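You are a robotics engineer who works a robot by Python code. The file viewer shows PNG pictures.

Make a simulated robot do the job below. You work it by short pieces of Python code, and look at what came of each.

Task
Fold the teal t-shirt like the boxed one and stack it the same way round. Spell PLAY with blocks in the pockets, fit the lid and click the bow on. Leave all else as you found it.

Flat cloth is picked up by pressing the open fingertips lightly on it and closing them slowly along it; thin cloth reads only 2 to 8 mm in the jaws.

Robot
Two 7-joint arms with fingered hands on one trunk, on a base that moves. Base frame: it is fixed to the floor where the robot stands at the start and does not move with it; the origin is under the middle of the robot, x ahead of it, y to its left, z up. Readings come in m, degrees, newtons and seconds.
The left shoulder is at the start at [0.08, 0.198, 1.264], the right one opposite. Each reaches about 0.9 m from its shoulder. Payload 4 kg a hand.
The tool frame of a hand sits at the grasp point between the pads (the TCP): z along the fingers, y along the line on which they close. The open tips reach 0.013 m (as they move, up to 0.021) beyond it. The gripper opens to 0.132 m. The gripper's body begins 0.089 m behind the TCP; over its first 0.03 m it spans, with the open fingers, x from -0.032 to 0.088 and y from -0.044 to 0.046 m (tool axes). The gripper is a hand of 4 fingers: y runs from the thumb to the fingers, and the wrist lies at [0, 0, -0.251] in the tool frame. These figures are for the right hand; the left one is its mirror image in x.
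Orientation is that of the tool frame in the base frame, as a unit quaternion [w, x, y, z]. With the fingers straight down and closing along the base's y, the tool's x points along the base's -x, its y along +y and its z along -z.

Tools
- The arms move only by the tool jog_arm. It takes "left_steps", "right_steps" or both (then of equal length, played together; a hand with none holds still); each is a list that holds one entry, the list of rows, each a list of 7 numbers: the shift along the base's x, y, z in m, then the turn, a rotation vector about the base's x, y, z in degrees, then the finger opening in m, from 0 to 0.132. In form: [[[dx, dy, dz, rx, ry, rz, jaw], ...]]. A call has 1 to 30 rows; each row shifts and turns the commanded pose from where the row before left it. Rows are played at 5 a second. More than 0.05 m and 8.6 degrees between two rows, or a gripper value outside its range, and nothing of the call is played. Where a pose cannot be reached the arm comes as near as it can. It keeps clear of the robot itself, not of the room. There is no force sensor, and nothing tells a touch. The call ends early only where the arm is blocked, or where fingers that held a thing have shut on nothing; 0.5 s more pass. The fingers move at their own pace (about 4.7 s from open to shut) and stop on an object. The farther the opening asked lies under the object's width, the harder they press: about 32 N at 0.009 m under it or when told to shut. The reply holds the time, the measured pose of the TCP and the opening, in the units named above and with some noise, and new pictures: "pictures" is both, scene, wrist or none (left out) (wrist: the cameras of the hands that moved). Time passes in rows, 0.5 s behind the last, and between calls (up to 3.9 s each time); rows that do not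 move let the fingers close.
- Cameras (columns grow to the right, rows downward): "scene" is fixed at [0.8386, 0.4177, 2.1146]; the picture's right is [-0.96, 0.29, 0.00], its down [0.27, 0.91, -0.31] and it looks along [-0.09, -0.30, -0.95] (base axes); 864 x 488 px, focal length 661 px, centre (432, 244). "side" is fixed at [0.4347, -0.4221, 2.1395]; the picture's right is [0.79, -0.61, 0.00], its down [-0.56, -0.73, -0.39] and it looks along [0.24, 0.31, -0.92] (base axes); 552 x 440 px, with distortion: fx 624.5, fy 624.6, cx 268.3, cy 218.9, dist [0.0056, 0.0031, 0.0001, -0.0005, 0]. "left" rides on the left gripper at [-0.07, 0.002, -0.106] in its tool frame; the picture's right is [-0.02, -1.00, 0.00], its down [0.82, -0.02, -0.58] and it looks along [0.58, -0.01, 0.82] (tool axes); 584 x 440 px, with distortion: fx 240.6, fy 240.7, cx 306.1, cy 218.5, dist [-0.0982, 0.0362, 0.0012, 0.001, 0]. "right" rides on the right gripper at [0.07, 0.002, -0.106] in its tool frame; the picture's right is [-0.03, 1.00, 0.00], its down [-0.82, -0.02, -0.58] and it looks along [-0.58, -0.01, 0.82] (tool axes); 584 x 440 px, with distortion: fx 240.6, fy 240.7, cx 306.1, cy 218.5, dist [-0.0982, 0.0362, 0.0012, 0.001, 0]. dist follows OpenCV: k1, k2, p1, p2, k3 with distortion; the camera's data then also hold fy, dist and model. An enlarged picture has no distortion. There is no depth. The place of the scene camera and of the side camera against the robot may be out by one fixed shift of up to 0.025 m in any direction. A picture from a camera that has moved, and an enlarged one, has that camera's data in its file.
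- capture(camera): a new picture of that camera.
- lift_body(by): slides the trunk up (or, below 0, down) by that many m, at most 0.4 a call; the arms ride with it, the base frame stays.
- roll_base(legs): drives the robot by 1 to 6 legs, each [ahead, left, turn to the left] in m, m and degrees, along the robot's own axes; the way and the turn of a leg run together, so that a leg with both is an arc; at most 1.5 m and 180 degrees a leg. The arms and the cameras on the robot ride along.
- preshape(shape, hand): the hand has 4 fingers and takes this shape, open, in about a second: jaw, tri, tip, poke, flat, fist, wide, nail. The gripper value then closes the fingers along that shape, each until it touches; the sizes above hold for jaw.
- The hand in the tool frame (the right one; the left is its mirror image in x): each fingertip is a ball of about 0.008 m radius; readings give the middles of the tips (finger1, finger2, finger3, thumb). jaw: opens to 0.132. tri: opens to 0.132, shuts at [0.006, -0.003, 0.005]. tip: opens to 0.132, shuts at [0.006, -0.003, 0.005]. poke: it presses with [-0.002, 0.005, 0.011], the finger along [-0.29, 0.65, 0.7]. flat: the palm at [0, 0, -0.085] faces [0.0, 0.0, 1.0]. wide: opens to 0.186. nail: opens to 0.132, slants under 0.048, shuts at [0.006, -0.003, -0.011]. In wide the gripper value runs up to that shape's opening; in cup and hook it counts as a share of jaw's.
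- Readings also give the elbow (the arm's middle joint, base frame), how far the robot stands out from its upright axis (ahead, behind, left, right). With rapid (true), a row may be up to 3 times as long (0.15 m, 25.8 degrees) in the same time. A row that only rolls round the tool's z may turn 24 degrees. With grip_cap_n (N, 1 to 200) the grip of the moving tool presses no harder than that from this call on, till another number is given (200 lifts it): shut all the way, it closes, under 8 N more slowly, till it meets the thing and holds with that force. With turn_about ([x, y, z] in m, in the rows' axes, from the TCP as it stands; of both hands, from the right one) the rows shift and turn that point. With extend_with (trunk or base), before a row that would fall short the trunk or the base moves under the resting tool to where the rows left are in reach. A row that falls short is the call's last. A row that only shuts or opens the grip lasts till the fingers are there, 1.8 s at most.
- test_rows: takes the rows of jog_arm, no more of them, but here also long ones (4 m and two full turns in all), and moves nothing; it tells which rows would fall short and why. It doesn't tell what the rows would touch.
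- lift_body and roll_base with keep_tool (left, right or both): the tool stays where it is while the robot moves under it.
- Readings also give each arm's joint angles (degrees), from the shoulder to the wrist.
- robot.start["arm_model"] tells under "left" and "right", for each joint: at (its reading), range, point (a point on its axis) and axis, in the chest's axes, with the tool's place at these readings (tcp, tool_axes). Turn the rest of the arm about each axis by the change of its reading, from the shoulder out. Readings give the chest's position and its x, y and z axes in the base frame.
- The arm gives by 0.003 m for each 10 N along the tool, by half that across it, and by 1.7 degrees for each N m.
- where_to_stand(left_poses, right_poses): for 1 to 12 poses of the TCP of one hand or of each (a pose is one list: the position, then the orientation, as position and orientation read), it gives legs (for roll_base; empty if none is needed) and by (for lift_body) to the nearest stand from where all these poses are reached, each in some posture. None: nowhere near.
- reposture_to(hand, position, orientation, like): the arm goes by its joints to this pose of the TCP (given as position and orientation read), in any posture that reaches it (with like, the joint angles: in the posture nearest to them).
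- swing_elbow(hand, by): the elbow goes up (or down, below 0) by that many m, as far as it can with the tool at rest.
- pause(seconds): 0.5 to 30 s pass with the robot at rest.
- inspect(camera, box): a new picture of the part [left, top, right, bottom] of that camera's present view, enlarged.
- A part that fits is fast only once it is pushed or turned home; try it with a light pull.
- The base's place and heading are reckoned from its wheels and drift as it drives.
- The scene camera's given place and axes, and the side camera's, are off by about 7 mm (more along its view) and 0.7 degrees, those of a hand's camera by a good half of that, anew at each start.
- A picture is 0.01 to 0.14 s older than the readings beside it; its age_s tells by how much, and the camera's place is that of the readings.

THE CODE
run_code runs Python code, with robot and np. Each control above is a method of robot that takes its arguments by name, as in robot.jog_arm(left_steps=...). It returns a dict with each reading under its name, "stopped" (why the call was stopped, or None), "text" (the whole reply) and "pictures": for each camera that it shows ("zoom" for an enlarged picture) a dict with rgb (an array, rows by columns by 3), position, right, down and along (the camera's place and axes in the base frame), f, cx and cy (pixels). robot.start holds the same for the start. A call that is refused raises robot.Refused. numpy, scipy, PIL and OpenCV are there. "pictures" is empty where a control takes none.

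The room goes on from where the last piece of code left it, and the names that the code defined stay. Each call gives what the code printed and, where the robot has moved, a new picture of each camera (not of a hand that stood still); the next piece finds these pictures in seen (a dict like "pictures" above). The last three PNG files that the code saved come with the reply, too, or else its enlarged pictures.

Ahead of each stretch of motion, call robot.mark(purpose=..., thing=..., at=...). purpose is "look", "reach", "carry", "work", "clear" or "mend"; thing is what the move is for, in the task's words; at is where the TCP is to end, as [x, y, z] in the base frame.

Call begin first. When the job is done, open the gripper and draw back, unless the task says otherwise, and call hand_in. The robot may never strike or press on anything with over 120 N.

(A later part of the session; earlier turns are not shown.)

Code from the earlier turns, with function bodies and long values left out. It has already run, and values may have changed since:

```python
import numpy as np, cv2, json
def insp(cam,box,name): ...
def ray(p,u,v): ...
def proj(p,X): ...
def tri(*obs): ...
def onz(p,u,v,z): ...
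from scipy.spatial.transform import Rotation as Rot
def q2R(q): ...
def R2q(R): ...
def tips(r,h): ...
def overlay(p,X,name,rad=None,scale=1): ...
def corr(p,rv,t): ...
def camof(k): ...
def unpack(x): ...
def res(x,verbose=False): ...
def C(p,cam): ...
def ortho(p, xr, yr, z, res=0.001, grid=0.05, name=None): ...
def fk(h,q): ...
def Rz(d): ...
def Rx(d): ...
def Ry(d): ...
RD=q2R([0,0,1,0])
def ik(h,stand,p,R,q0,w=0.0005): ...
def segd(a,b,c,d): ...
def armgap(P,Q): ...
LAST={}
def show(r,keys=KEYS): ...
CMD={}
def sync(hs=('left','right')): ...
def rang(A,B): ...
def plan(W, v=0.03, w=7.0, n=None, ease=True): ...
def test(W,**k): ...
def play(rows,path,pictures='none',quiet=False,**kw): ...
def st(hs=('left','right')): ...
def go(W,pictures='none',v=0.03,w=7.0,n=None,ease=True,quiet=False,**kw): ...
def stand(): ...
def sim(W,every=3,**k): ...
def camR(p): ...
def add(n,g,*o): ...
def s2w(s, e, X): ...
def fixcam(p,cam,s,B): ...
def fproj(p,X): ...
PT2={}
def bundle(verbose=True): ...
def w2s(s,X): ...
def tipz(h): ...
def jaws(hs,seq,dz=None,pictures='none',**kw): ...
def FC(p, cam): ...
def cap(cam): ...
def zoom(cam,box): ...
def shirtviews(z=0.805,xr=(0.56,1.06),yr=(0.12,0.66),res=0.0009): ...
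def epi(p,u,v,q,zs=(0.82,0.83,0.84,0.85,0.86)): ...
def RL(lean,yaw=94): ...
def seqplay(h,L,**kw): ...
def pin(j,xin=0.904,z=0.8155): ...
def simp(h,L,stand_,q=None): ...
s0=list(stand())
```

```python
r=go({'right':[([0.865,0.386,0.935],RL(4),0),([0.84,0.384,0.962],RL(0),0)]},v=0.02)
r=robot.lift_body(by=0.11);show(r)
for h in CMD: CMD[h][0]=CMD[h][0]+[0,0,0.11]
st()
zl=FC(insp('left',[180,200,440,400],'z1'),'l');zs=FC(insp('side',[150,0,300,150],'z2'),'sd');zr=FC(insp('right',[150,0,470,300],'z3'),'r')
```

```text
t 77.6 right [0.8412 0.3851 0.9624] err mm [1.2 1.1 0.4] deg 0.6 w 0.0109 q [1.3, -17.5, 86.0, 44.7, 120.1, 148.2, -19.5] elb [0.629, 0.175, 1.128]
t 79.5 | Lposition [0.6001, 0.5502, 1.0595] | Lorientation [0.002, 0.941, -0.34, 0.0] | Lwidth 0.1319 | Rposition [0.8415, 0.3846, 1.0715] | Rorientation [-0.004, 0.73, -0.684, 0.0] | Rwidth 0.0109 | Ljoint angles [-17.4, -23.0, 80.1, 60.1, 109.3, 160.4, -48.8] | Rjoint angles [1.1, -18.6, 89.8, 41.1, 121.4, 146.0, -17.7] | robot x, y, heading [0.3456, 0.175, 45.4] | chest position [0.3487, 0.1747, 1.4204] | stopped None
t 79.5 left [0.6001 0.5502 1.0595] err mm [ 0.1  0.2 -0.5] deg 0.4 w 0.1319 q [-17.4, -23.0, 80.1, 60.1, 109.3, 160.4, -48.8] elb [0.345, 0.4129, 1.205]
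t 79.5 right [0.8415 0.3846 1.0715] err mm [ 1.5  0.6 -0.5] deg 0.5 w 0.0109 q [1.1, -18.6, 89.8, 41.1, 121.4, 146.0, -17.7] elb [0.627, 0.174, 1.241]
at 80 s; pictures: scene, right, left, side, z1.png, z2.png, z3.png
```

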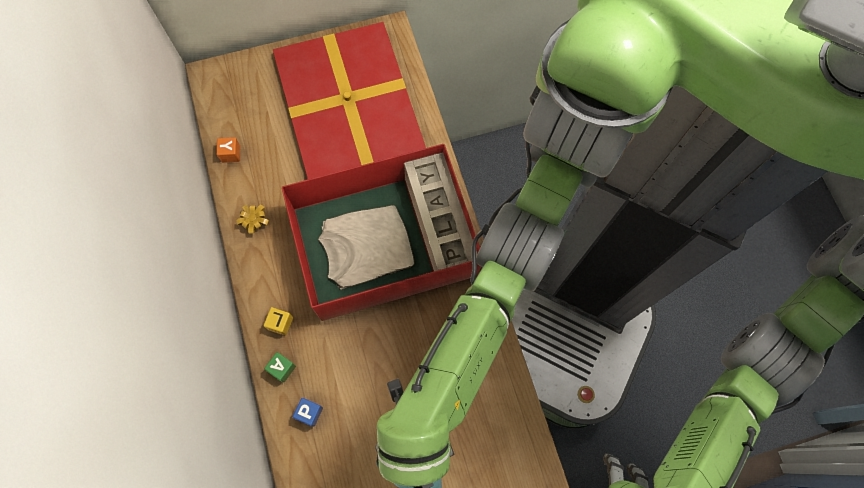

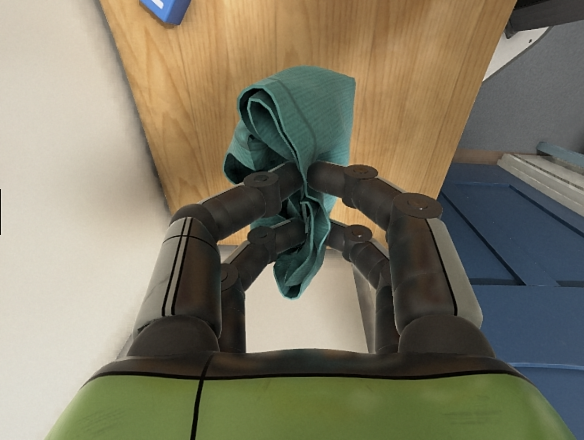

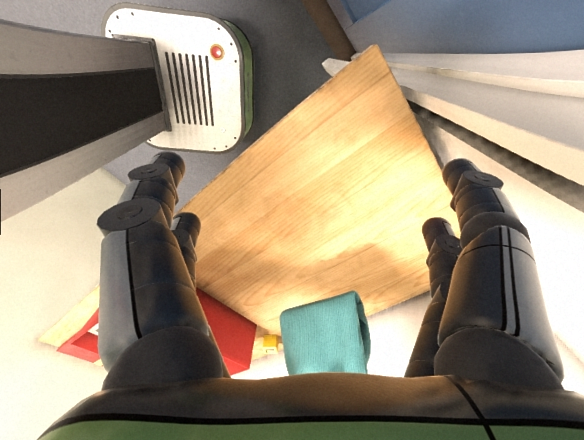

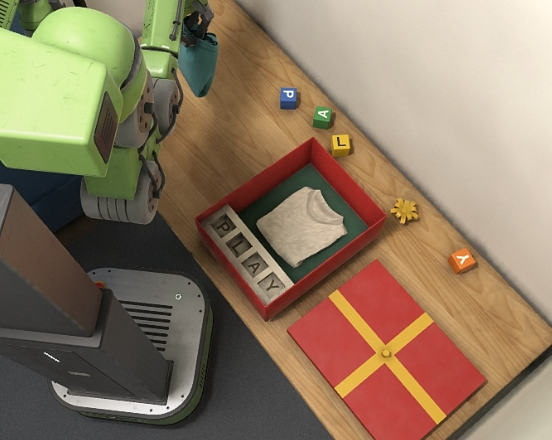

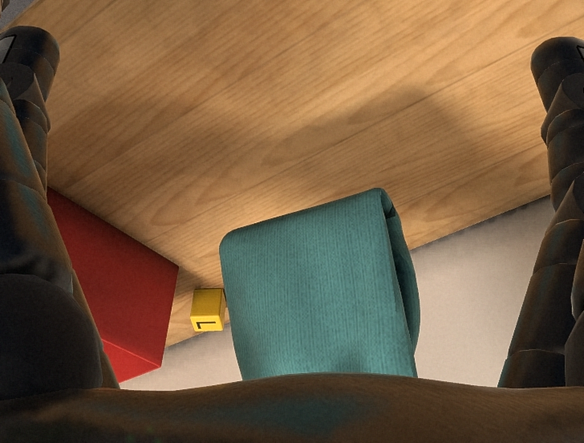

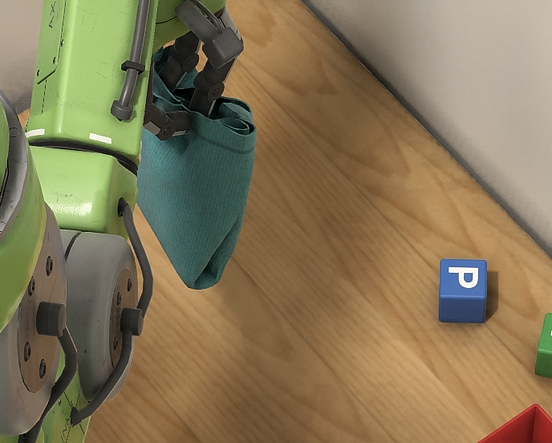

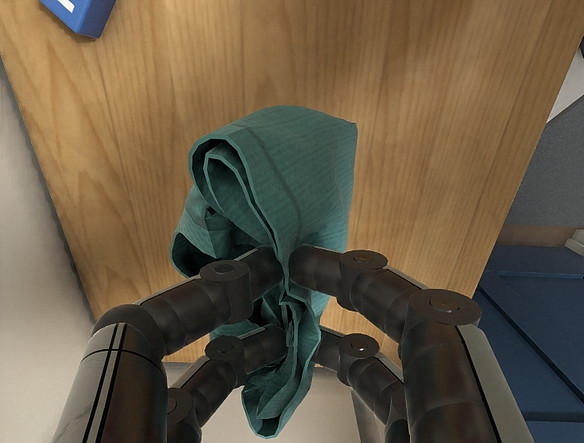

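```python
A=tri((zl,222,238),(zs,193,289),(zr,357,124));print(A)
for z in(0.915,0.92,0.925,0.93,0.935): print(onz(zl,378,188,z),np.linalg.norm(onz(zl,378,188,z)-A[0]))
```

```text
(array([0.8001, 0.3285, 0.9329]), [0.0028, 0.0012, 0.0021])
[0.8422 0.4478 0.915 ] 0.12775105998074926
[0.8363 0.4506 0.92  ] 0.1280173844327603
[0.8304 0.4534 0.925 ] 0.12881250609562087
[0.8245 0.4563 0.93  ] 0.13012673190045404
[0.8186 0.4591 0.935 ] 0.13194455124172413
at 80 s; pictures: none, as the robot has not moved
```

```python
W={'right':[([0.845,0.30,1.088],Rz(55)@RD,0),([0.835,0.20,1.094],Ry(-5)@Rz(10)@RD,0),([0.815,0.09,1.092],Ry(-5)@Rz(-35)@RD,0),([0.785,0.0,1.075],Ry(-4)@Rz(-70)@RD,0),([0.755,-0.031,1.02],Rz(-86)@RD,0)]}
sim(W);test(W)
r=go(W)
zc=FC(insp('scene',[290,140,490,320],'z1'),'sc');zs=FC(insp('side',[200,120,390,300],'z2'),'sd');zr=FC(insp('right',[120,0,500,300],'z3'),'r')
```

```text
0 r [  1. -18.  90.  40. 121. 146. -18.] e0.000/0.0 elb[0.63 0.18 1.24] gap 0.182
3 r [  4. -23.  93.  44. 118. 150. -11.] e0.000/0.0 elb[0.62 0.16 1.24] gap 0.202
6 r [  9. -30.  94.  52. 111. 158.  -3.] e0.000/0.0 elb[0.61 0.14 1.23] gap 0.231
9 r [ 14. -37.  94.  62. 107. 162.   6.] e0.000/0.0 elb[0.59 0.12 1.22] gap 0.258
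12 r [ 19. -45.  93.  73. 105. 163.  19.] e0.000/0.0 elb[0.57 0.11 1.22] gap 0.266
15 r [ 26. -51.  91.  82. 105. 163.  31.] e0.000/0.0 elb[0.55 0.09 1.21] gap 0.249
18 r [ 35. -56.  91.  88. 106. 163.  42.] e0.000/0.0 elb[0.53 0.09 1.21] gap 0.226
21 r [ 45. -59.  89.  92. 107. 163.  51.] e0.000/0.0 elb[0.52 0.09 1.21] gap 0.200
24 r [ 57. -60.  88.  94. 108. 163.  58.] e0.000/0.0 elb[0.51 0.1  1.21] gap 0.176
27 r [ 69. -58.  84.  95. 108. 163.  66.] e0.000/0.0 elb[0.51 0.11 1.2 ] gap 0.162
30 r [ 76. -51.  69.  99. 111. 159.  76.] e0.000/0.0 elb[0.51 0.11 1.17] gap 0.169
rows 30
right hand would fall short: row 11, 12, 13, 14, 15, 16, 17, 18, 19, 20, 21, 22, 23, 24, 25, 26, 27, 28, 29, 30 (row 11: the arm would meet the robot's body; short by 0.004 m and 2.0 degrees; another posture of the arm reaches the last pose; with extend_with the robot looks for a place from which the rows are in reach)
right fingertips at the last pose, as now bent (base frame): [[0.762, -0.012, 1.018], [0.766, -0.048, 1.017], [0.749, -0.049, 1.017], [0.747, -0.013, 1.017]]
t 82.3 right [0.8421 0.2479 1.0928] err mm [ 87.1 278.9  72.8] deg 116.8 w 0.0105 q [17.3, -42.7, 94.7, 68.2, 107.2, 161.0, 15.5] elb [0.579, 0.112, 1.222]
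at 83 s; pictures: scene, right, side, z1.png, z2.png, z3.png
```

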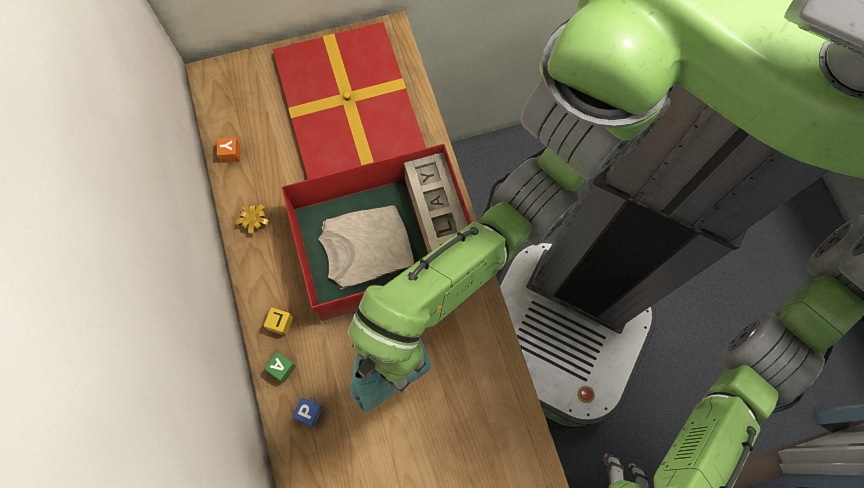

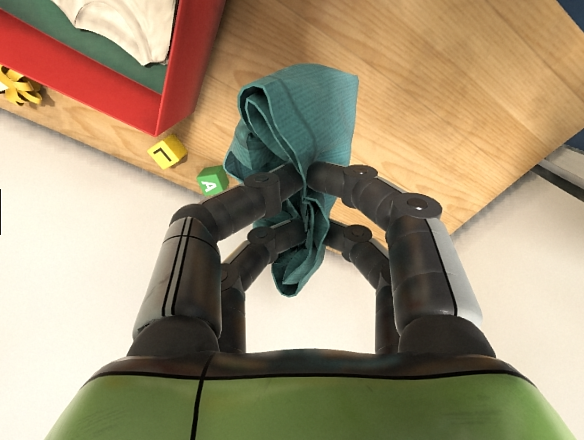

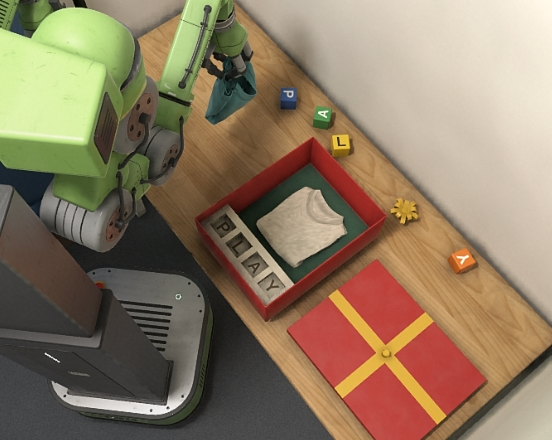

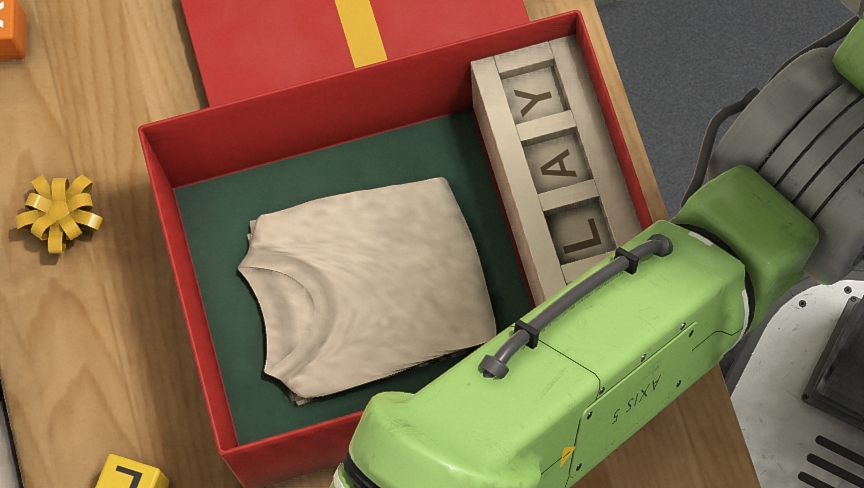

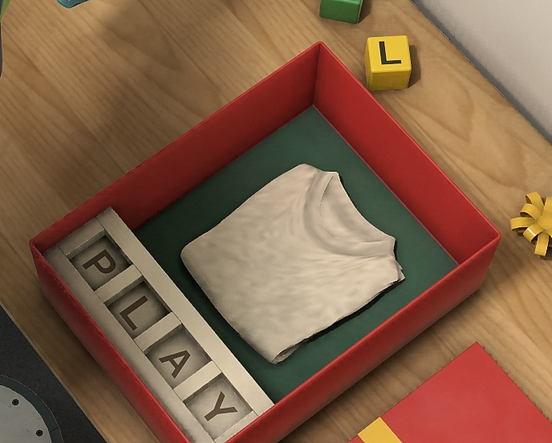

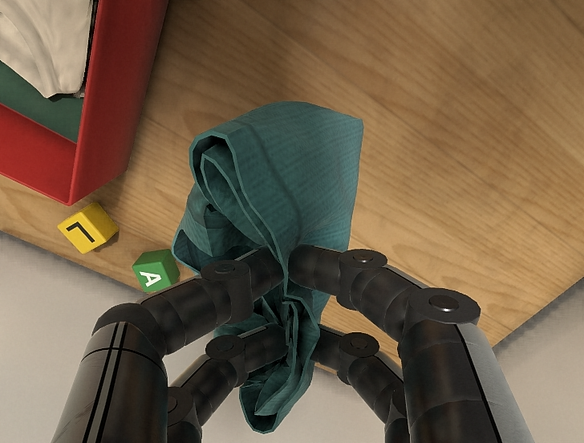

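```python
sync(('right',));CMD['right'][2]=0
def ok(W,**k):
    rows,path=plan(W,**k);N=len(next(iter(rows.values())))
    if N>30: rows,path=plan(W,v=0.049,w=8.4,ease=False);rows={h:x[:30] for h,x in rows.items()}
    t=robot.test_rows(**{h+'_steps':[x] for h,x in rows.items()})['text']
    good=t.startswith('every row')
    if not good: print(t.split('\n')[0])
    return good
def gof(W,v=0.03,w=7.0,n=None,ease=True,**kw):
    if not ok(W,v=v,w=w,n=n,ease=ease): raise RuntimeError('not in reach')
    r=go(W,v=v,w=w,n=n,ease=ease,**kw)
    for h in W:
        if np.linalg.norm(np.array(LAST[h+'_position'])-CMD[h][0])>0.012: print(r['text']);raise RuntimeError('fell short')
    return r
print(Rot.from_matrix(CMD['right'][1]@RD.T).as_euler('zyx',degrees=True))
for ln in (8,12,16):
    W={'right':[([0.845,0.19,1.092],Ry(-ln)@Rz(5)@RD,0),([0.825,0.09,1.09],Ry(-ln)@Rz(-35)@RD,0),([0.79,0.0,1.07],Ry(-ln*.7)@Rz(-70)@RD,0),([0.755,-0.031,1.02],Ry(-2)@Rz(-86)@RD,0)]}
    print(ln,ok(W))
```

```text
[30.7505 -2.9943  0.3481]
right hand would fall short: row 2, 3, 4, 5, 6, 7, 8, 9, 10, 11, 12, 13, 14, 15, 16, 17, 18, 19, 20 (row 2: the arm would meet the robot's body; short by 0.01 m and 4.0 degrees; another posture of the arm reaches the last pose; with extend_with the robot looks for a place from which the rows are in reach)
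8 False
right hand would fall short: row 2, 3, 4, 5, 6, 7, 8, 9, 10, 11, 12, 13, 14, 15, 16, 17, 18, 19, 20 (row 2: the arm would meet the robot's body; short by 0.007 m and 4.0 degrees; another posture of the arm reaches the last pose; with extend_with the robot looks for a place from which the rows are in reach)
12 False
right hand would fall short: row 10, 11, 12, 13, 14, 15, 16, 17, 18, 19, 20, 21 (row 10: the arm would meet the robot's body; short by 0.003 m and 1.0 degrees; another posture of the arm reaches the last pose; with extend_with the robot looks for a place from which the rows are in reach)
16 False
at 84 s; pictures: scene, side
```

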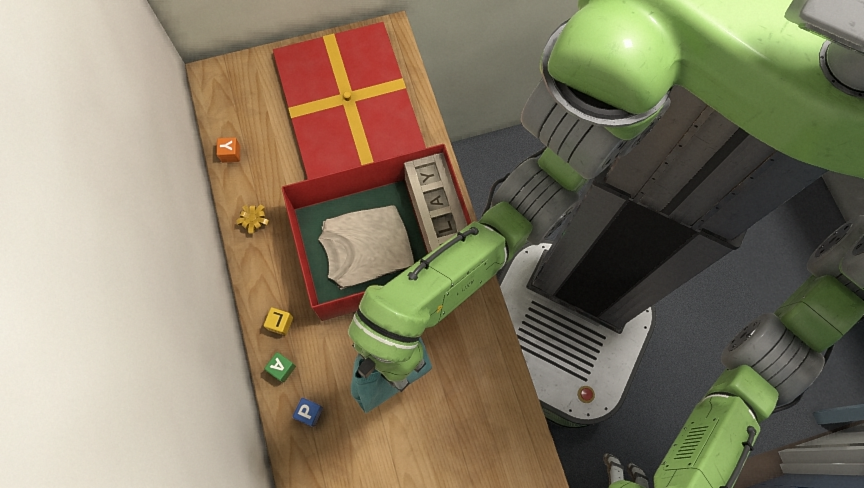

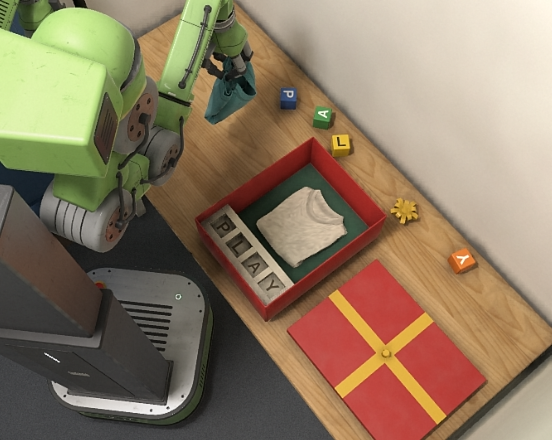

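```python
def okq(W,**k):
    rows,path=plan(W,**k)
    t=robot.test_rows(**{h+'_steps':[x[:30]] for h,x in rows.items()})['text'].split('\n')[0]
    return len(next(iter(rows.values()))),(t[t.find('('):t.find('(')+75] if not t.startswith('every') else 'OK')
for xx in(0.86,0.90):
  for ln in (10,16,22):
    for xe,ze in((0.755,1.02),(0.78,1.0)):
        W={'right':[([xx,0.19,1.09],Ry(-ln)@Rz(5)@RD,0),([xx,0.085,1.09],Ry(-ln)@Rz(-35)@RD,0),([xx-0.03,0.0,1.065],Ry(-ln*.8)@Rz(-70)@RD,0),([xe,-0.031,ze],Ry(-ln*.3)@Rz(-86)@RD,0)]}
        print(xx,ln,xe,okq(W))
```

```text
0.86 10 0.755 (21, "(row 9: the arm would meet the robot's body; short by 0.017 m and 6.0 degre")
0.86 10 0.78 (21, "(row 9: the arm would meet the robot's body; short by 0.017 m and 6.0 degre")
0.86 16 0.755 (21, 'OK')
0.86 16 0.78 (21, 'OK')
0.86 22 0.755 (22, 'OK')
0.86 22 0.78 (21, 'OK')
0.9 10 0.755 (22, 'OK')
0.9 10 0.78 (22, 'OK')
0.9 16 0.755 (22, 'OK')
0.9 16 0.78 (22, 'OK')
0.9 22 0.755 (23, 'OK')
0.9 22 0.78 (23, 'OK')
at 84 s; pictures: scene, side
```

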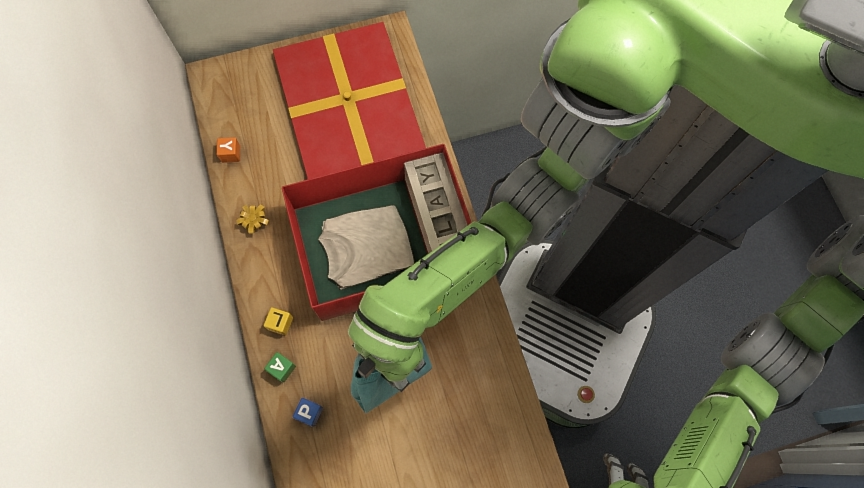

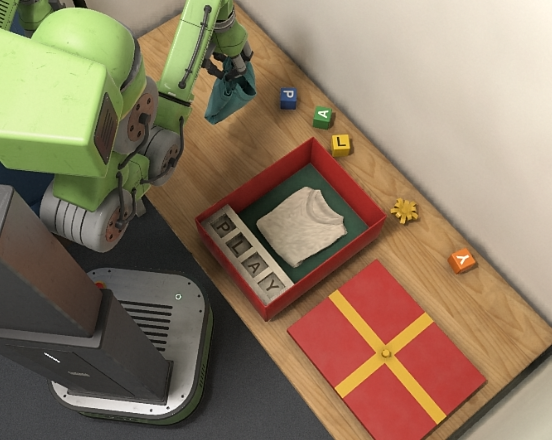

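```python
xx,ln=0.87,15
W={'right':[([xx,0.19,1.09],Ry(-ln)@Rz(5)@RD,0),([xx,0.085,1.092],Ry(-ln)@Rz(-35)@RD,0),([0.83,-0.01,1.07],Ry(-ln*.8)@Rz(-70)@RD,0),([0.745,-0.031,0.995],Ry(-3)@Rz(-86)@RD,0)]}
r=gof(W)
zc=FC(insp('scene',[290,140,490,320],'z1'),'sc');zs=FC(insp('side',[200,120,390,300],'z2'),'sd');zr=FC(insp('right',[120,0,500,300],'z3'),'r')
```

```text
STOPPED t: 86.7
left_position: [0.6003, 0.5504, 1.0597]
left_orientation: [0.002, 0.941, -0.34, 0.0]
left_width: 0.1319
left_shape: jaw
left_fingertips: [[-0.0177, 0.0741, 0.0054], [0.0185, 0.0736, 0.0044], [0.0182, -0.0733, 0.0049], [-0.0187, -0.0739, 0.0046]]
left_joint angles: [-17.3, -22.8, 80.2, 59.7, 109.2, 160.5, -49.0]
left_elbow: [0.345, 0.414, 1.205]
right_position: [0.8709, 0.15, 1.0902]
right_orientation: [0.131, 0.095, 0.987, 0.013]
right_width: 0.0105
right_shape: jaw
right_fingertips: [[0.0184, 0.0054, 0.0028], [-0.0183, 0.0086, 0.0031], [-0.0187, -0.009, 0.0035], [0.0168, -0.0084, 0.0029]]
right_joint angles: [33.4, -42.3, 73.8, 97.2, 114.4, 150.5, 49.3]
right_elbow: [0.549, 0.093, 1.171]
right joints allow a turn about the tool's z of: [130.0, 0.0]
trunk travel left (down, up): [-0.829, 0.011]
robot x, y, heading: [0.3456, 0.175, 45.4]
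stands out: [0.53, 0.28, 0.28, 0.44]
chest position: [0.3484, 0.1742, 1.4199]
chest axes: [[0.6988, 0.7153, -0.0015], [-0.7153, 0.6988, 0.0004], [0.0013, 0.0008, 1.0]]
stopped in row 10 (right hand): the arm was blocked (arm near the robot's body); the commanded pose is now the measured one
Traceback (most recent call last):
  File "code57", line 4, in <module>
    r=gof(W)
  File "code55", line 12, in gof
    r=go(W,v=v,w=w,n=n,ease=ease,**kw)
  File "code14", line 55, in go
    rows,path=plan(W,v=v,w=w,n=n,ease=ease);return play(rows,path,pictures,quiet,**kw)
                                                   ~~~~^^^^^^^^^^^^^^^^^^^^^^^^^^^^^^^
  File "code14", line 48, in play
    print('STOPPED',r['text']);raise RuntimeError('stopped')
                               ^^^^^^^^^^^^^^^^^^^^^^^^^^^^^
RuntimeError: stopped
at 87 s; pictures: scene, right, side
```

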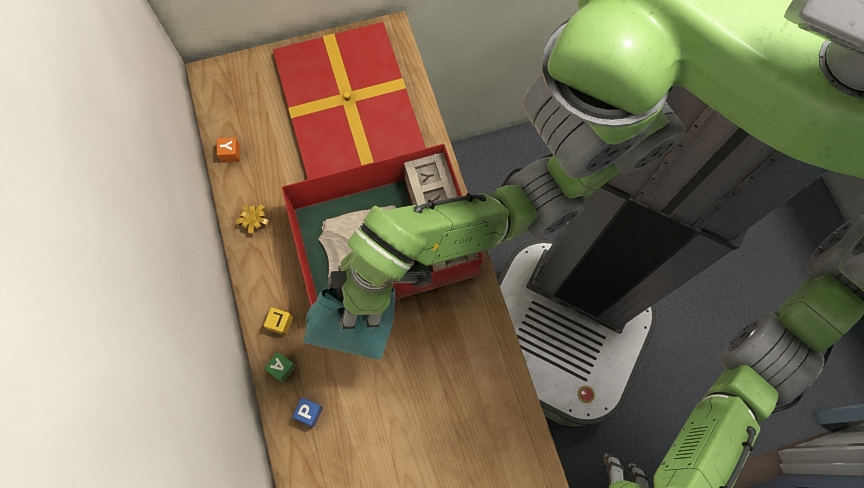

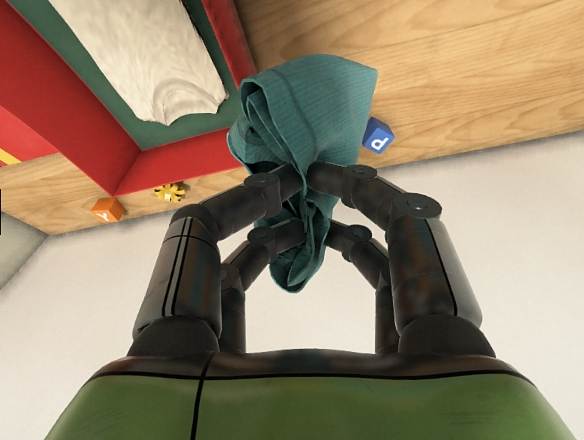

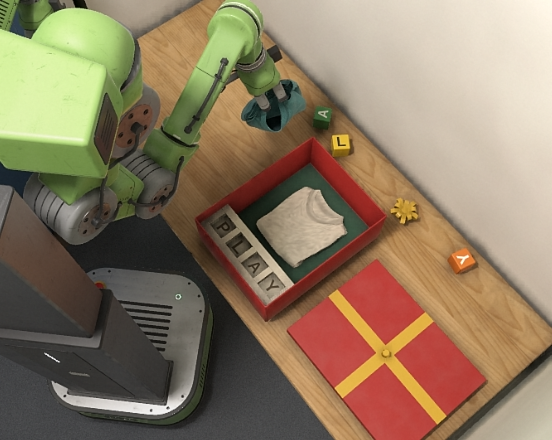

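```python
sync(('right',));CMD['right'][2]=0
print(Rot.from_matrix(CMD['right'][1]@RD.T).as_euler('zyx',degrees=True))
a=insp('side',[130,0,330,200],'z1');b=insp('scene',[290,130,640,360],'z2')
for xx,ln in((0.87,15),(0.89,18),(0.9,24)):
    W={'right':[([xx,0.125,1.09],Ry(-ln)@Rz(-45)@RD,0),([xx-0.01,0.04,1.088],Ry(-ln)@Rz(-72)@RD,0),([0.82,-0.025,1.05],Ry(-ln*.7)@Rz(-84)@RD,0),([0.75,-0.031,0.995],Ry(-3)@Rz(-86)@RD,0)]}
    print(okq(W));sim(W,every=2)
```

```text
[-10.9896 -15.1251   0.0458]
(17, 'OK')
0 r [ 33. -42.  74.  97. 114. 150.  50.] e0.000/0.0 elb[0.55 0.09 1.17] gap 0.241
2 r [ 33. -41.  72.  98. 113. 152.  56.] e0.000/0.0 elb[0.55 0.09 1.17] gap 0.241
4 r [ 35. -40.  70. 100. 111. 155.  65.] e0.000/0.0 elb[0.55 0.09 1.16] gap 0.239
6 r [ 38. -38.  67. 102. 110. 157.  73.] e0.000/0.0 elb[0.55 0.09 1.16] gap 0.234
8 r [ 46. -38.  66. 104. 110. 159.  78.] e0.000/0.0 elb[0.55 0.09 1.16] gap 0.222
10 r [ 57. -37.  64. 105. 111. 161.  80.] e0.000/0.0 elb[0.55 0.09 1.15] gap 0.207
12 r [ 68. -38.  63. 104. 113. 161.  78.] e0.000/0.0 elb[0.54 0.09 1.15] gap 0.194
14 r [ 74. -40.  58. 106. 115. 159.  79.] e0.000/0.0 elb[0.53 0.1  1.14] gap 0.186
16 r [ 77. -43.  53. 109. 116. 155.  79.] e0.000/0.0 elb[0.5  0.12 1.14] gap 0.178
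17 r [ 78. -44.  51. 110. 117. 154.  79.] e0.000/0.0 elb[0.49 0.12 1.14] gap 0.176
(18, 'OK')
0 r [ 33. -42.  74.  97. 114. 150.  50.] e0.000/0.0 elb[0.55 0.09 1.17] gap 0.241
2 r [ 33. -39.  71.  98. 114. 151.  56.] e0.000/0.0 elb[0.56 0.09 1.17] gap 0.242
4 r [ 35. -36.  67. 100. 114. 152.  66.] e0.000/0.0 elb[0.56 0.09 1.16] gap 0.240
6 r [ 38. -34.  63. 103. 114. 152.  76.] e0.000/0.0 elb[0.56 0.09 1.15] gap 0.238
8 r [ 45. -33.  60. 106. 114. 154.  82.] e0.000/0.0 elb[0.56 0.09 1.15] gap 0.229
10 r [ 55. -32.  59. 107. 116. 156.  85.] e0.000/0.0 elb[0.56 0.09 1.14] gap 0.217
12 r [ 65. -35.  60. 106. 117. 157.  83.] e0.000/0.0 elb[0.55 0.09 1.15] gap 0.203
14 r [ 73. -38.  56. 109. 119. 156.  82.] e0.000/0.0 elb[0.53 0.1  1.14] gap 0.189
16 r [ 76. -43.  55. 109. 117. 155.  80.] e0.000/0.0 elb[0.51 0.11 1.14] gap 0.179
18 r [ 78. -45.  52. 110. 118. 153.  80.] e0.000/0.0 elb[0.49 0.12 1.14] gap 0.175
(18, 'OK')
0 r [ 33. -42.  74.  97. 114. 150.  50.] e0.000/0.0 elb[0.55 0.09 1.17] gap 0.241
2 r [ 34. -38.  69.  99. 116. 149.  58.] e0.000/0.0 elb[0.56 0.09 1.16] gap 0.242
4 r [ 36. -34.  61. 105. 119. 146.  71.] e0.000/0.0 elb[0.56 0.09 1.15] gap 0.241
6 r [ 38. -32.  54. 111. 121. 142.  84.] e0.000/0.0 elb[0.56 0.09 1.14] gap 0.240
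8 r [ 45. -31.  52. 113. 124. 143.  91.] e0.000/0.0 elb[0.55 0.09 1.13] gap 0.231
10 r [ 56. -30.  50. 115. 127. 144.  95.] e0.000/0.0 elb[0.55 0.09 1.13] gap 0.219
12 r [ 66. -33.  52. 113. 127. 148.  91.] e0.000/0.0 elb[0.54 0.09 1.13] gap 0.204
14 r [ 75. -38.  51. 114. 128. 148.  88.] e0.000/0.0 elb[0.52 0.11 1.13] gap 0.187
16 r [ 77. -44.  55. 110. 122. 151.  83.] e0.000/0.0 elb[0.5  0.12 1.14] gap 0.177
18 r [ 78. -46.  55. 108. 119. 151.  82.] e0.000/0.0 elb[0.49 0.12 1.14] gap 0.173
at 90 s; pictures: scene, side, z1.png, z2.png
```

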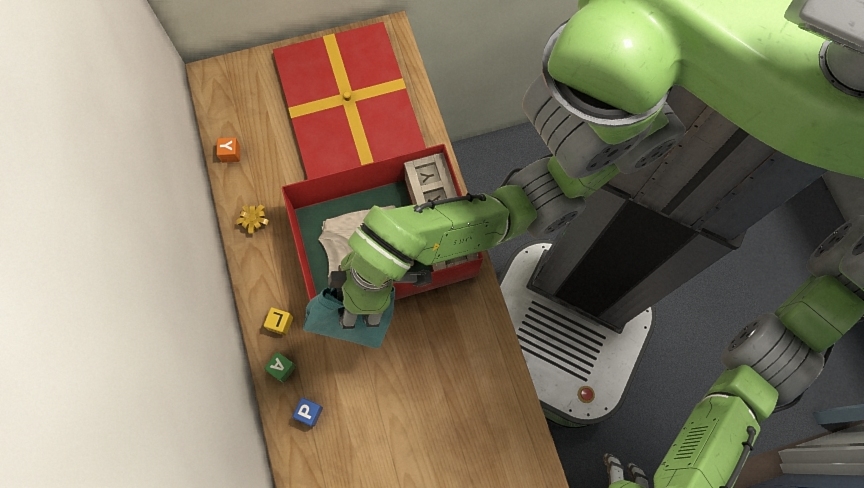

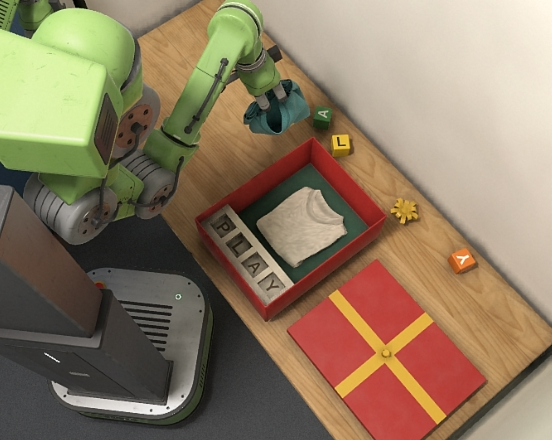

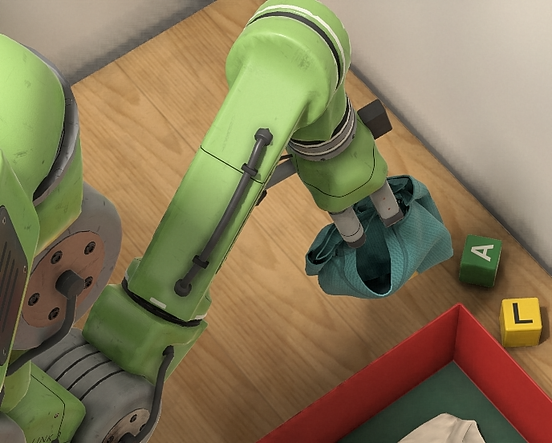

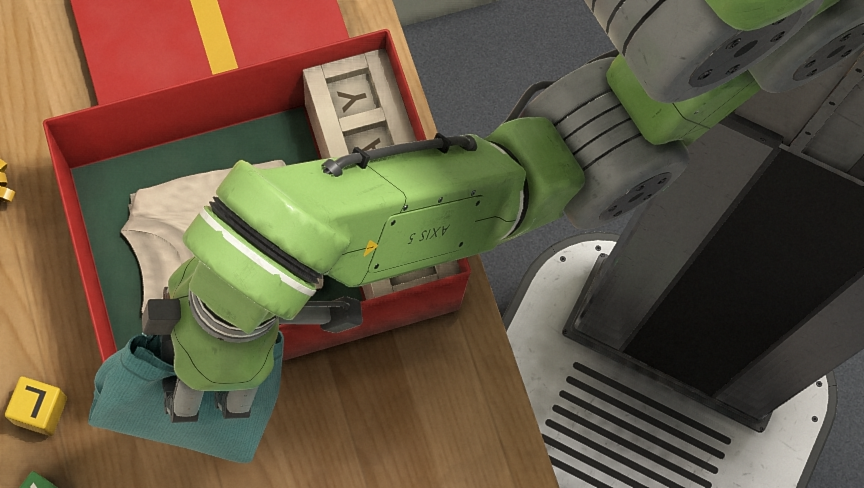

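```python
xx,ln=0.89,21
W={'right':[([xx,0.125,1.09],Ry(-ln)@Rz(-45)@RD,0),([xx-0.01,0.04,1.088],Ry(-ln)@Rz(-72)@RD,0),([0.82,-0.025,1.05],Ry(-ln*.7)@Rz(-84)@RD,0),([0.75,-0.031,0.995],Ry(-4)@Rz(-86)@RD,0)]}
r=gof(W,v=0.024,w=6)
```

```text
t 95.1 right [ 0.7495 -0.0311  0.9952] err mm [-0.5 -0.1  0.2] deg 0.2 w 0.0101 q [79.0, -46.0, 53.2, 109.6, 120.6, 149.8, 82.0] elb [0.49, 0.127, 1.141]
at 95 s; pictures: scene, right, side
```

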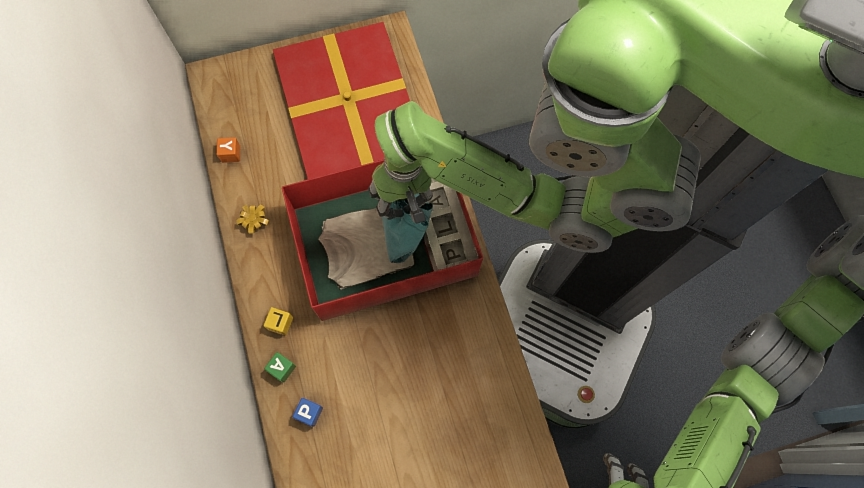

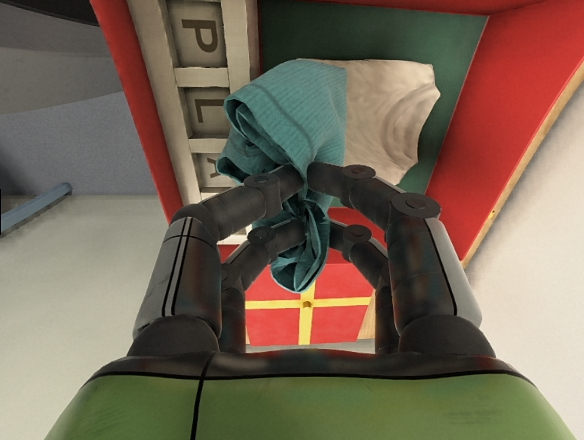

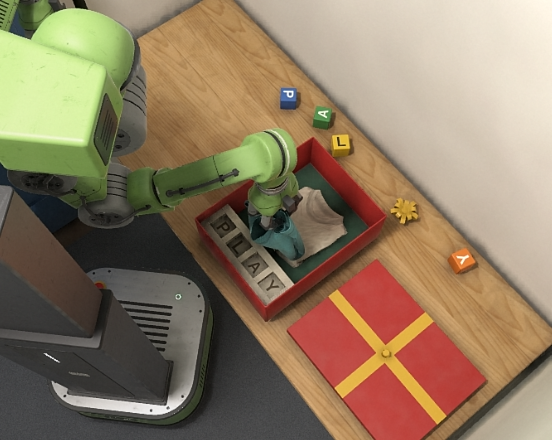

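```python
zc=FC(insp('scene',[330,175,480,285],'z1'),'sc');zs=FC(insp('side',[230,180,350,290],'z2'),'sd');zr=FC(insp('right',[150,0,500,260],'z3'),'r')
```

```text
at 96 s; pictures: z1.png, z2.png, z3.png
```

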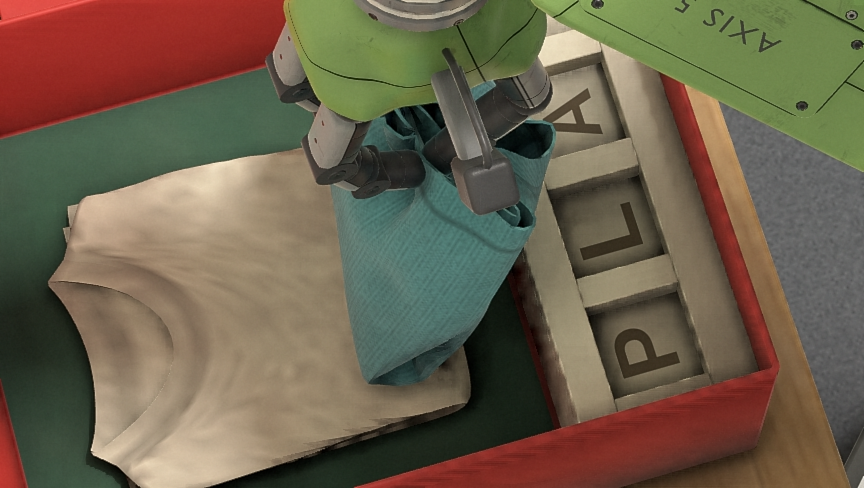

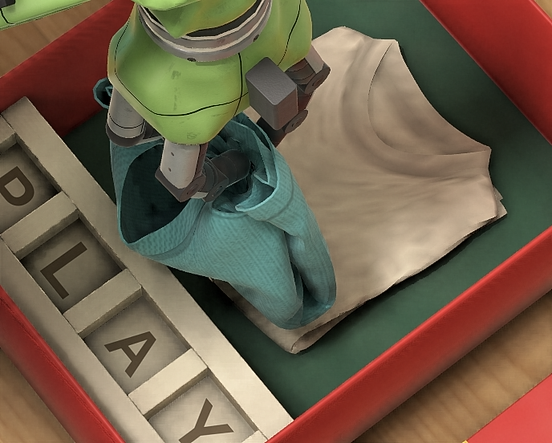

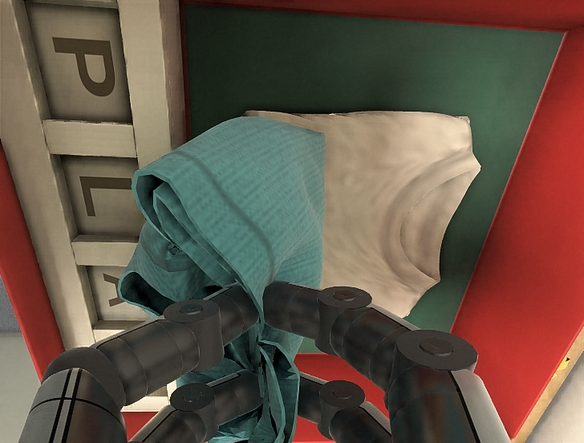

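```python
print('left corner hem side',tri((zc,367,382),(zr,325,134)))
for z in(0.85,0.86): print(z,'L',onz(zc,367,382,z),onz(zc,425,382,z),'R',onz(zs,333,305,z),onz(zs,290,328,z))
print('white near L',onz(zc,468,402,0.82),'near R',onz(zs,295,350,0.815))
print('white collar',tri((zc,91,452),(zs,397,40),(zr,481,167)),tri((zc,49,283),(zs,490,147),(zr,440,281)))
```

```text
left corner hem side (array([0.7892, 0.0309, 0.869 ]), [0.0006, 0.0006])
0.85 L [0.7889 0.0247 0.85  ] [0.7643 0.0322 0.85  ] R [ 0.7727 -0.1018  0.85  ] [ 0.7459 -0.0976  0.85  ]
0.86 L [0.7893 0.0277 0.86  ] [0.7649 0.0351 0.86  ] R [ 0.77   -0.1043  0.86  ] [ 0.7434 -0.1001  0.86  ]
white near L [0.7466 0.038  0.82  ] near R [ 0.7486 -0.1005  0.815 ]
white collar (array([0.916 , 0.0116, 0.8164]), [0.0015, 0.0005, 0.0019]) (array([ 0.9149, -0.0738,  0.8139]), [0.0008, 0.0001, 0.0008])
at 96 s; pictures: none, as the robot has not moved
```

```python
W={'right':[([0.734,-0.029,0.975],Ry(-3)@Rz(-79)@RD,0),([0.737,-0.029,0.958],Ry(-2)@Rz(-79)@RD,0),([0.77,-0.030,0.953],Ry(0)@Rz(-81)@RD,0),([0.81,-0.030,0.938],Ry(0)@Rz(-84)@RD,0),([0.845,-0.031,0.912],Ry(0)@Rz(-87)@RD,0)]}
r=gof(W,v=0.014)
zc=FC(insp('scene',[290,165,480,305],'z1'),'sc');zs=FC(insp('side',[230,160,370,290],'z2'),'sd');zr=FC(insp('right',[50,0,500,300],'z3'),'r')
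```

```text
t 99.8 right [ 0.8448 -0.0315  0.9124] err mm [-0.2 -0.5  0.4] deg 0.4 w 0.0101 q [67.9, -20.7, 36.4, 91.0, 129.3, 135.1, 104.3] elb [0.563, 0.084, 1.112]
at 100 s; pictures: scene, right, side, z1.png, z2.png, z3.png
```

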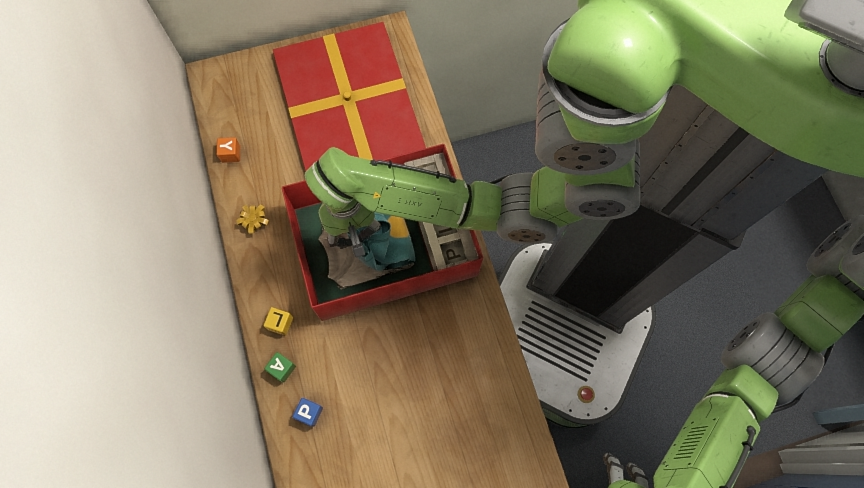

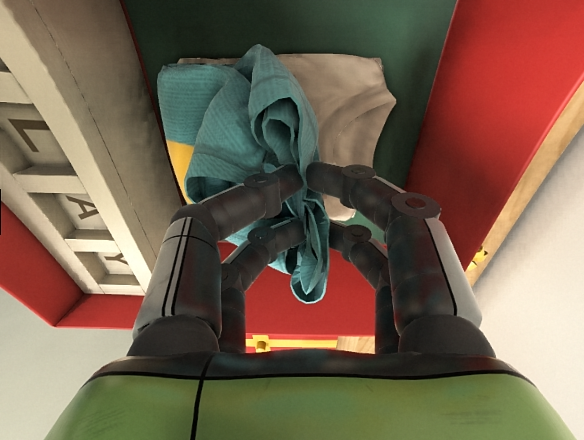

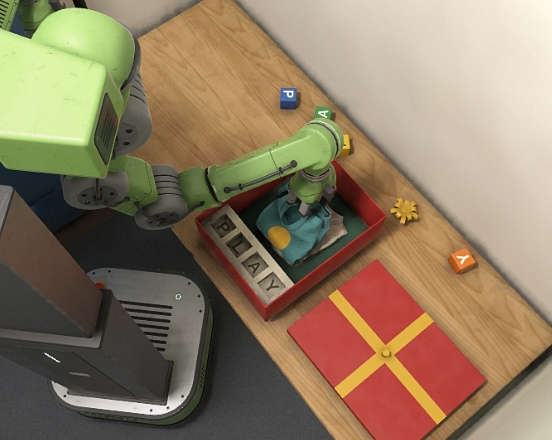

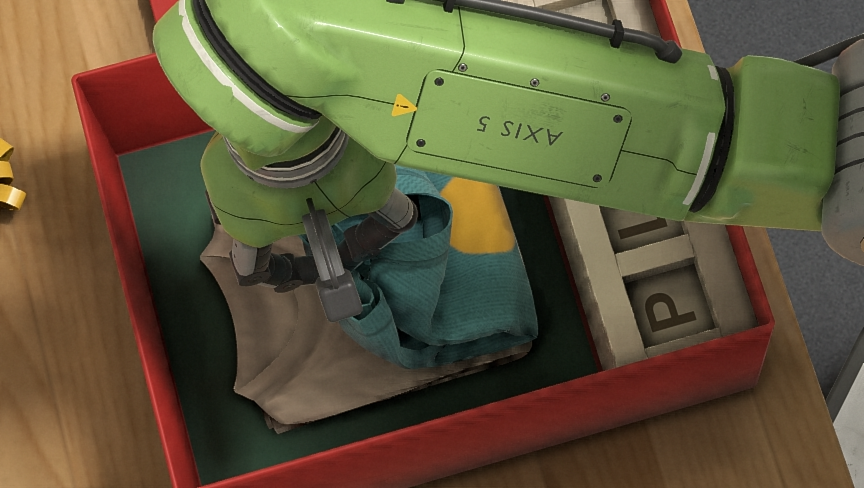

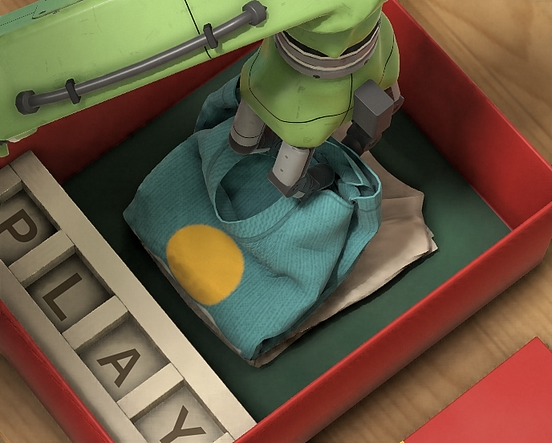

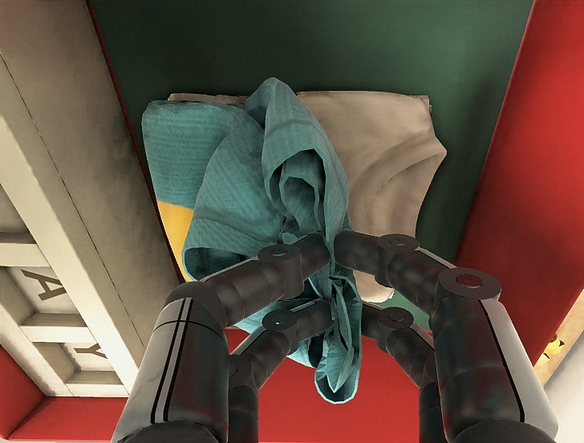

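```python
W={'right':[([0.872,-0.031,0.883],Rz(-89)@RD,0),([0.889,-0.031,0.850],Rz(-90)@RD,0)]}
r=gof(W,v=0.012)
zc=FC(insp('scene',[280,165,470,305],'z1'),'sc');zs=FC(insp('side',[230,160,370,290],'z2'),'sd');zr=FC(insp('right',[50,0,500,340],'z3'),'r')
```

```text
t 101.8 right [ 0.8889 -0.0313  0.8505] err mm [-0.1 -0.3  0.5] deg 0.1 w 0.0101 q [65.4, -7.9, 24.1, 80.5, 139.4, 119.3, 119.9] elb [0.599, 0.073, 1.103]
at 102 s; pictures: scene, right, side, z1.png, z2.png, z3.png
```

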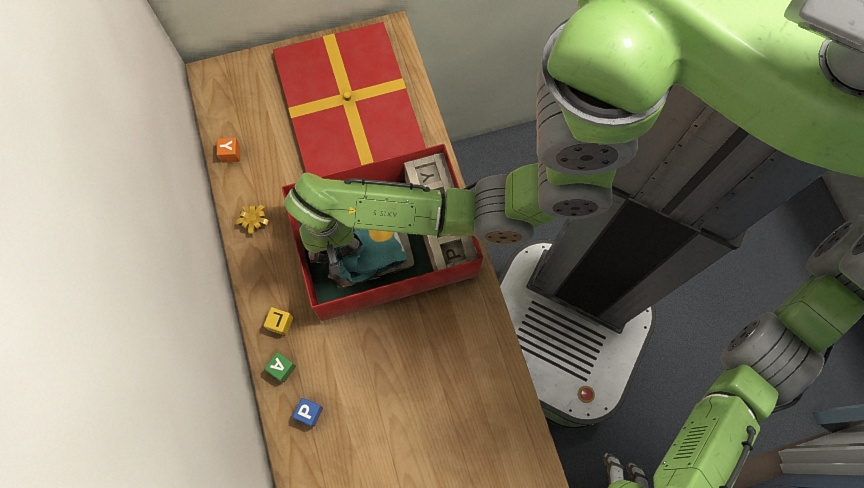

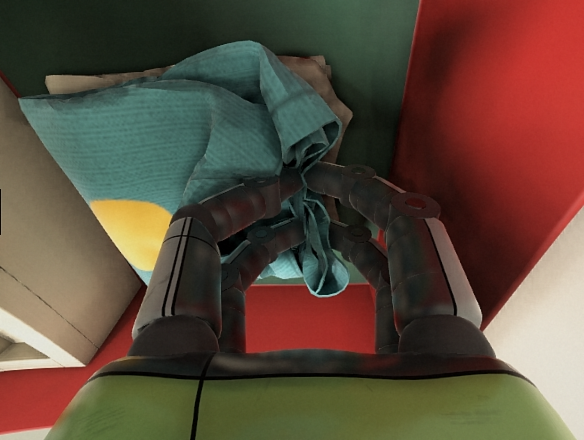

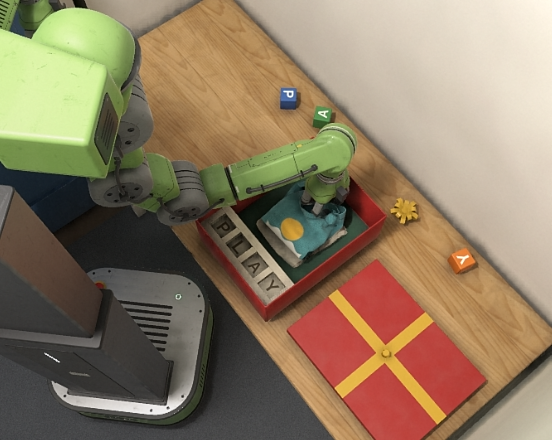

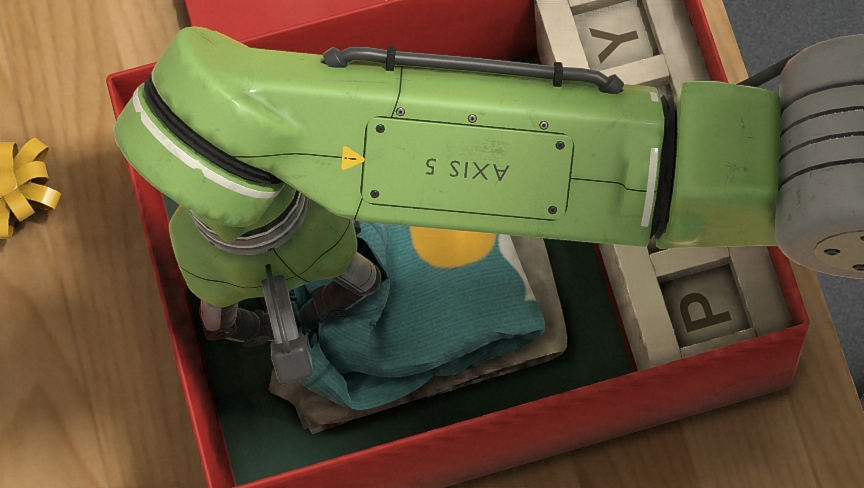

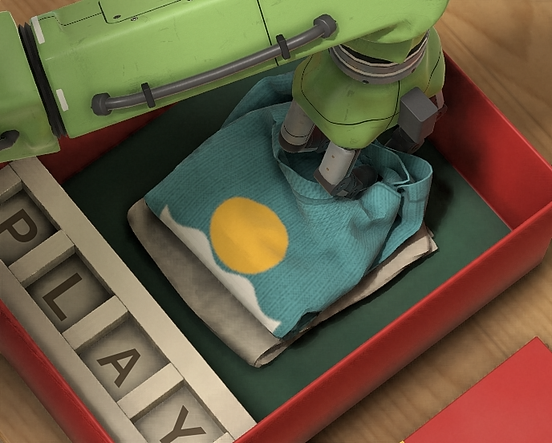

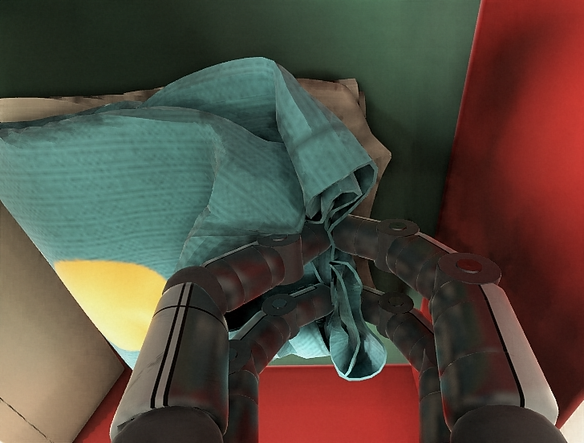

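```python
robot.mark(purpose='clear',thing='teal t-shirt',at=[0.885,-0.031,0.91])
L=[([0.887,-0.031,0.846],None,0.0),([0.886,-0.031,0.846],Ry(-2)@Rz(-90)@RD,0.026),(None,None,0.026),(None,None,0.026),(None,None,0.026),(None,None,0.026),([0.886,-0.031,0.856],None,0.026),([0.887,-0.031,0.870],None,0.026),([0.888,-0.031,0.886],None,0.026),([0.888,-0.031,0.900],None,0.026)]
r=seqplay('right',L)
zc=FC(insp('scene',[280,165,470,305],'z1'),'sc');zs=FC(insp('side',[230,160,370,290],'z2'),'sd');zr=FC(insp('right',[50,0,500,340],'z3'),'r')
```

```text
t 104.7 right [ 0.888 -0.031  0.9  ] err mm [0. 0. 0.] deg 0.2 w 0.0259 q [65.7, -12.3, 30.7, 86.4, 134.0, 129.0, 113.7] elb [0.592, 0.075, 1.109]
at 105 s; pictures: scene, right, side, z1.png, z2.png, z3.png
```

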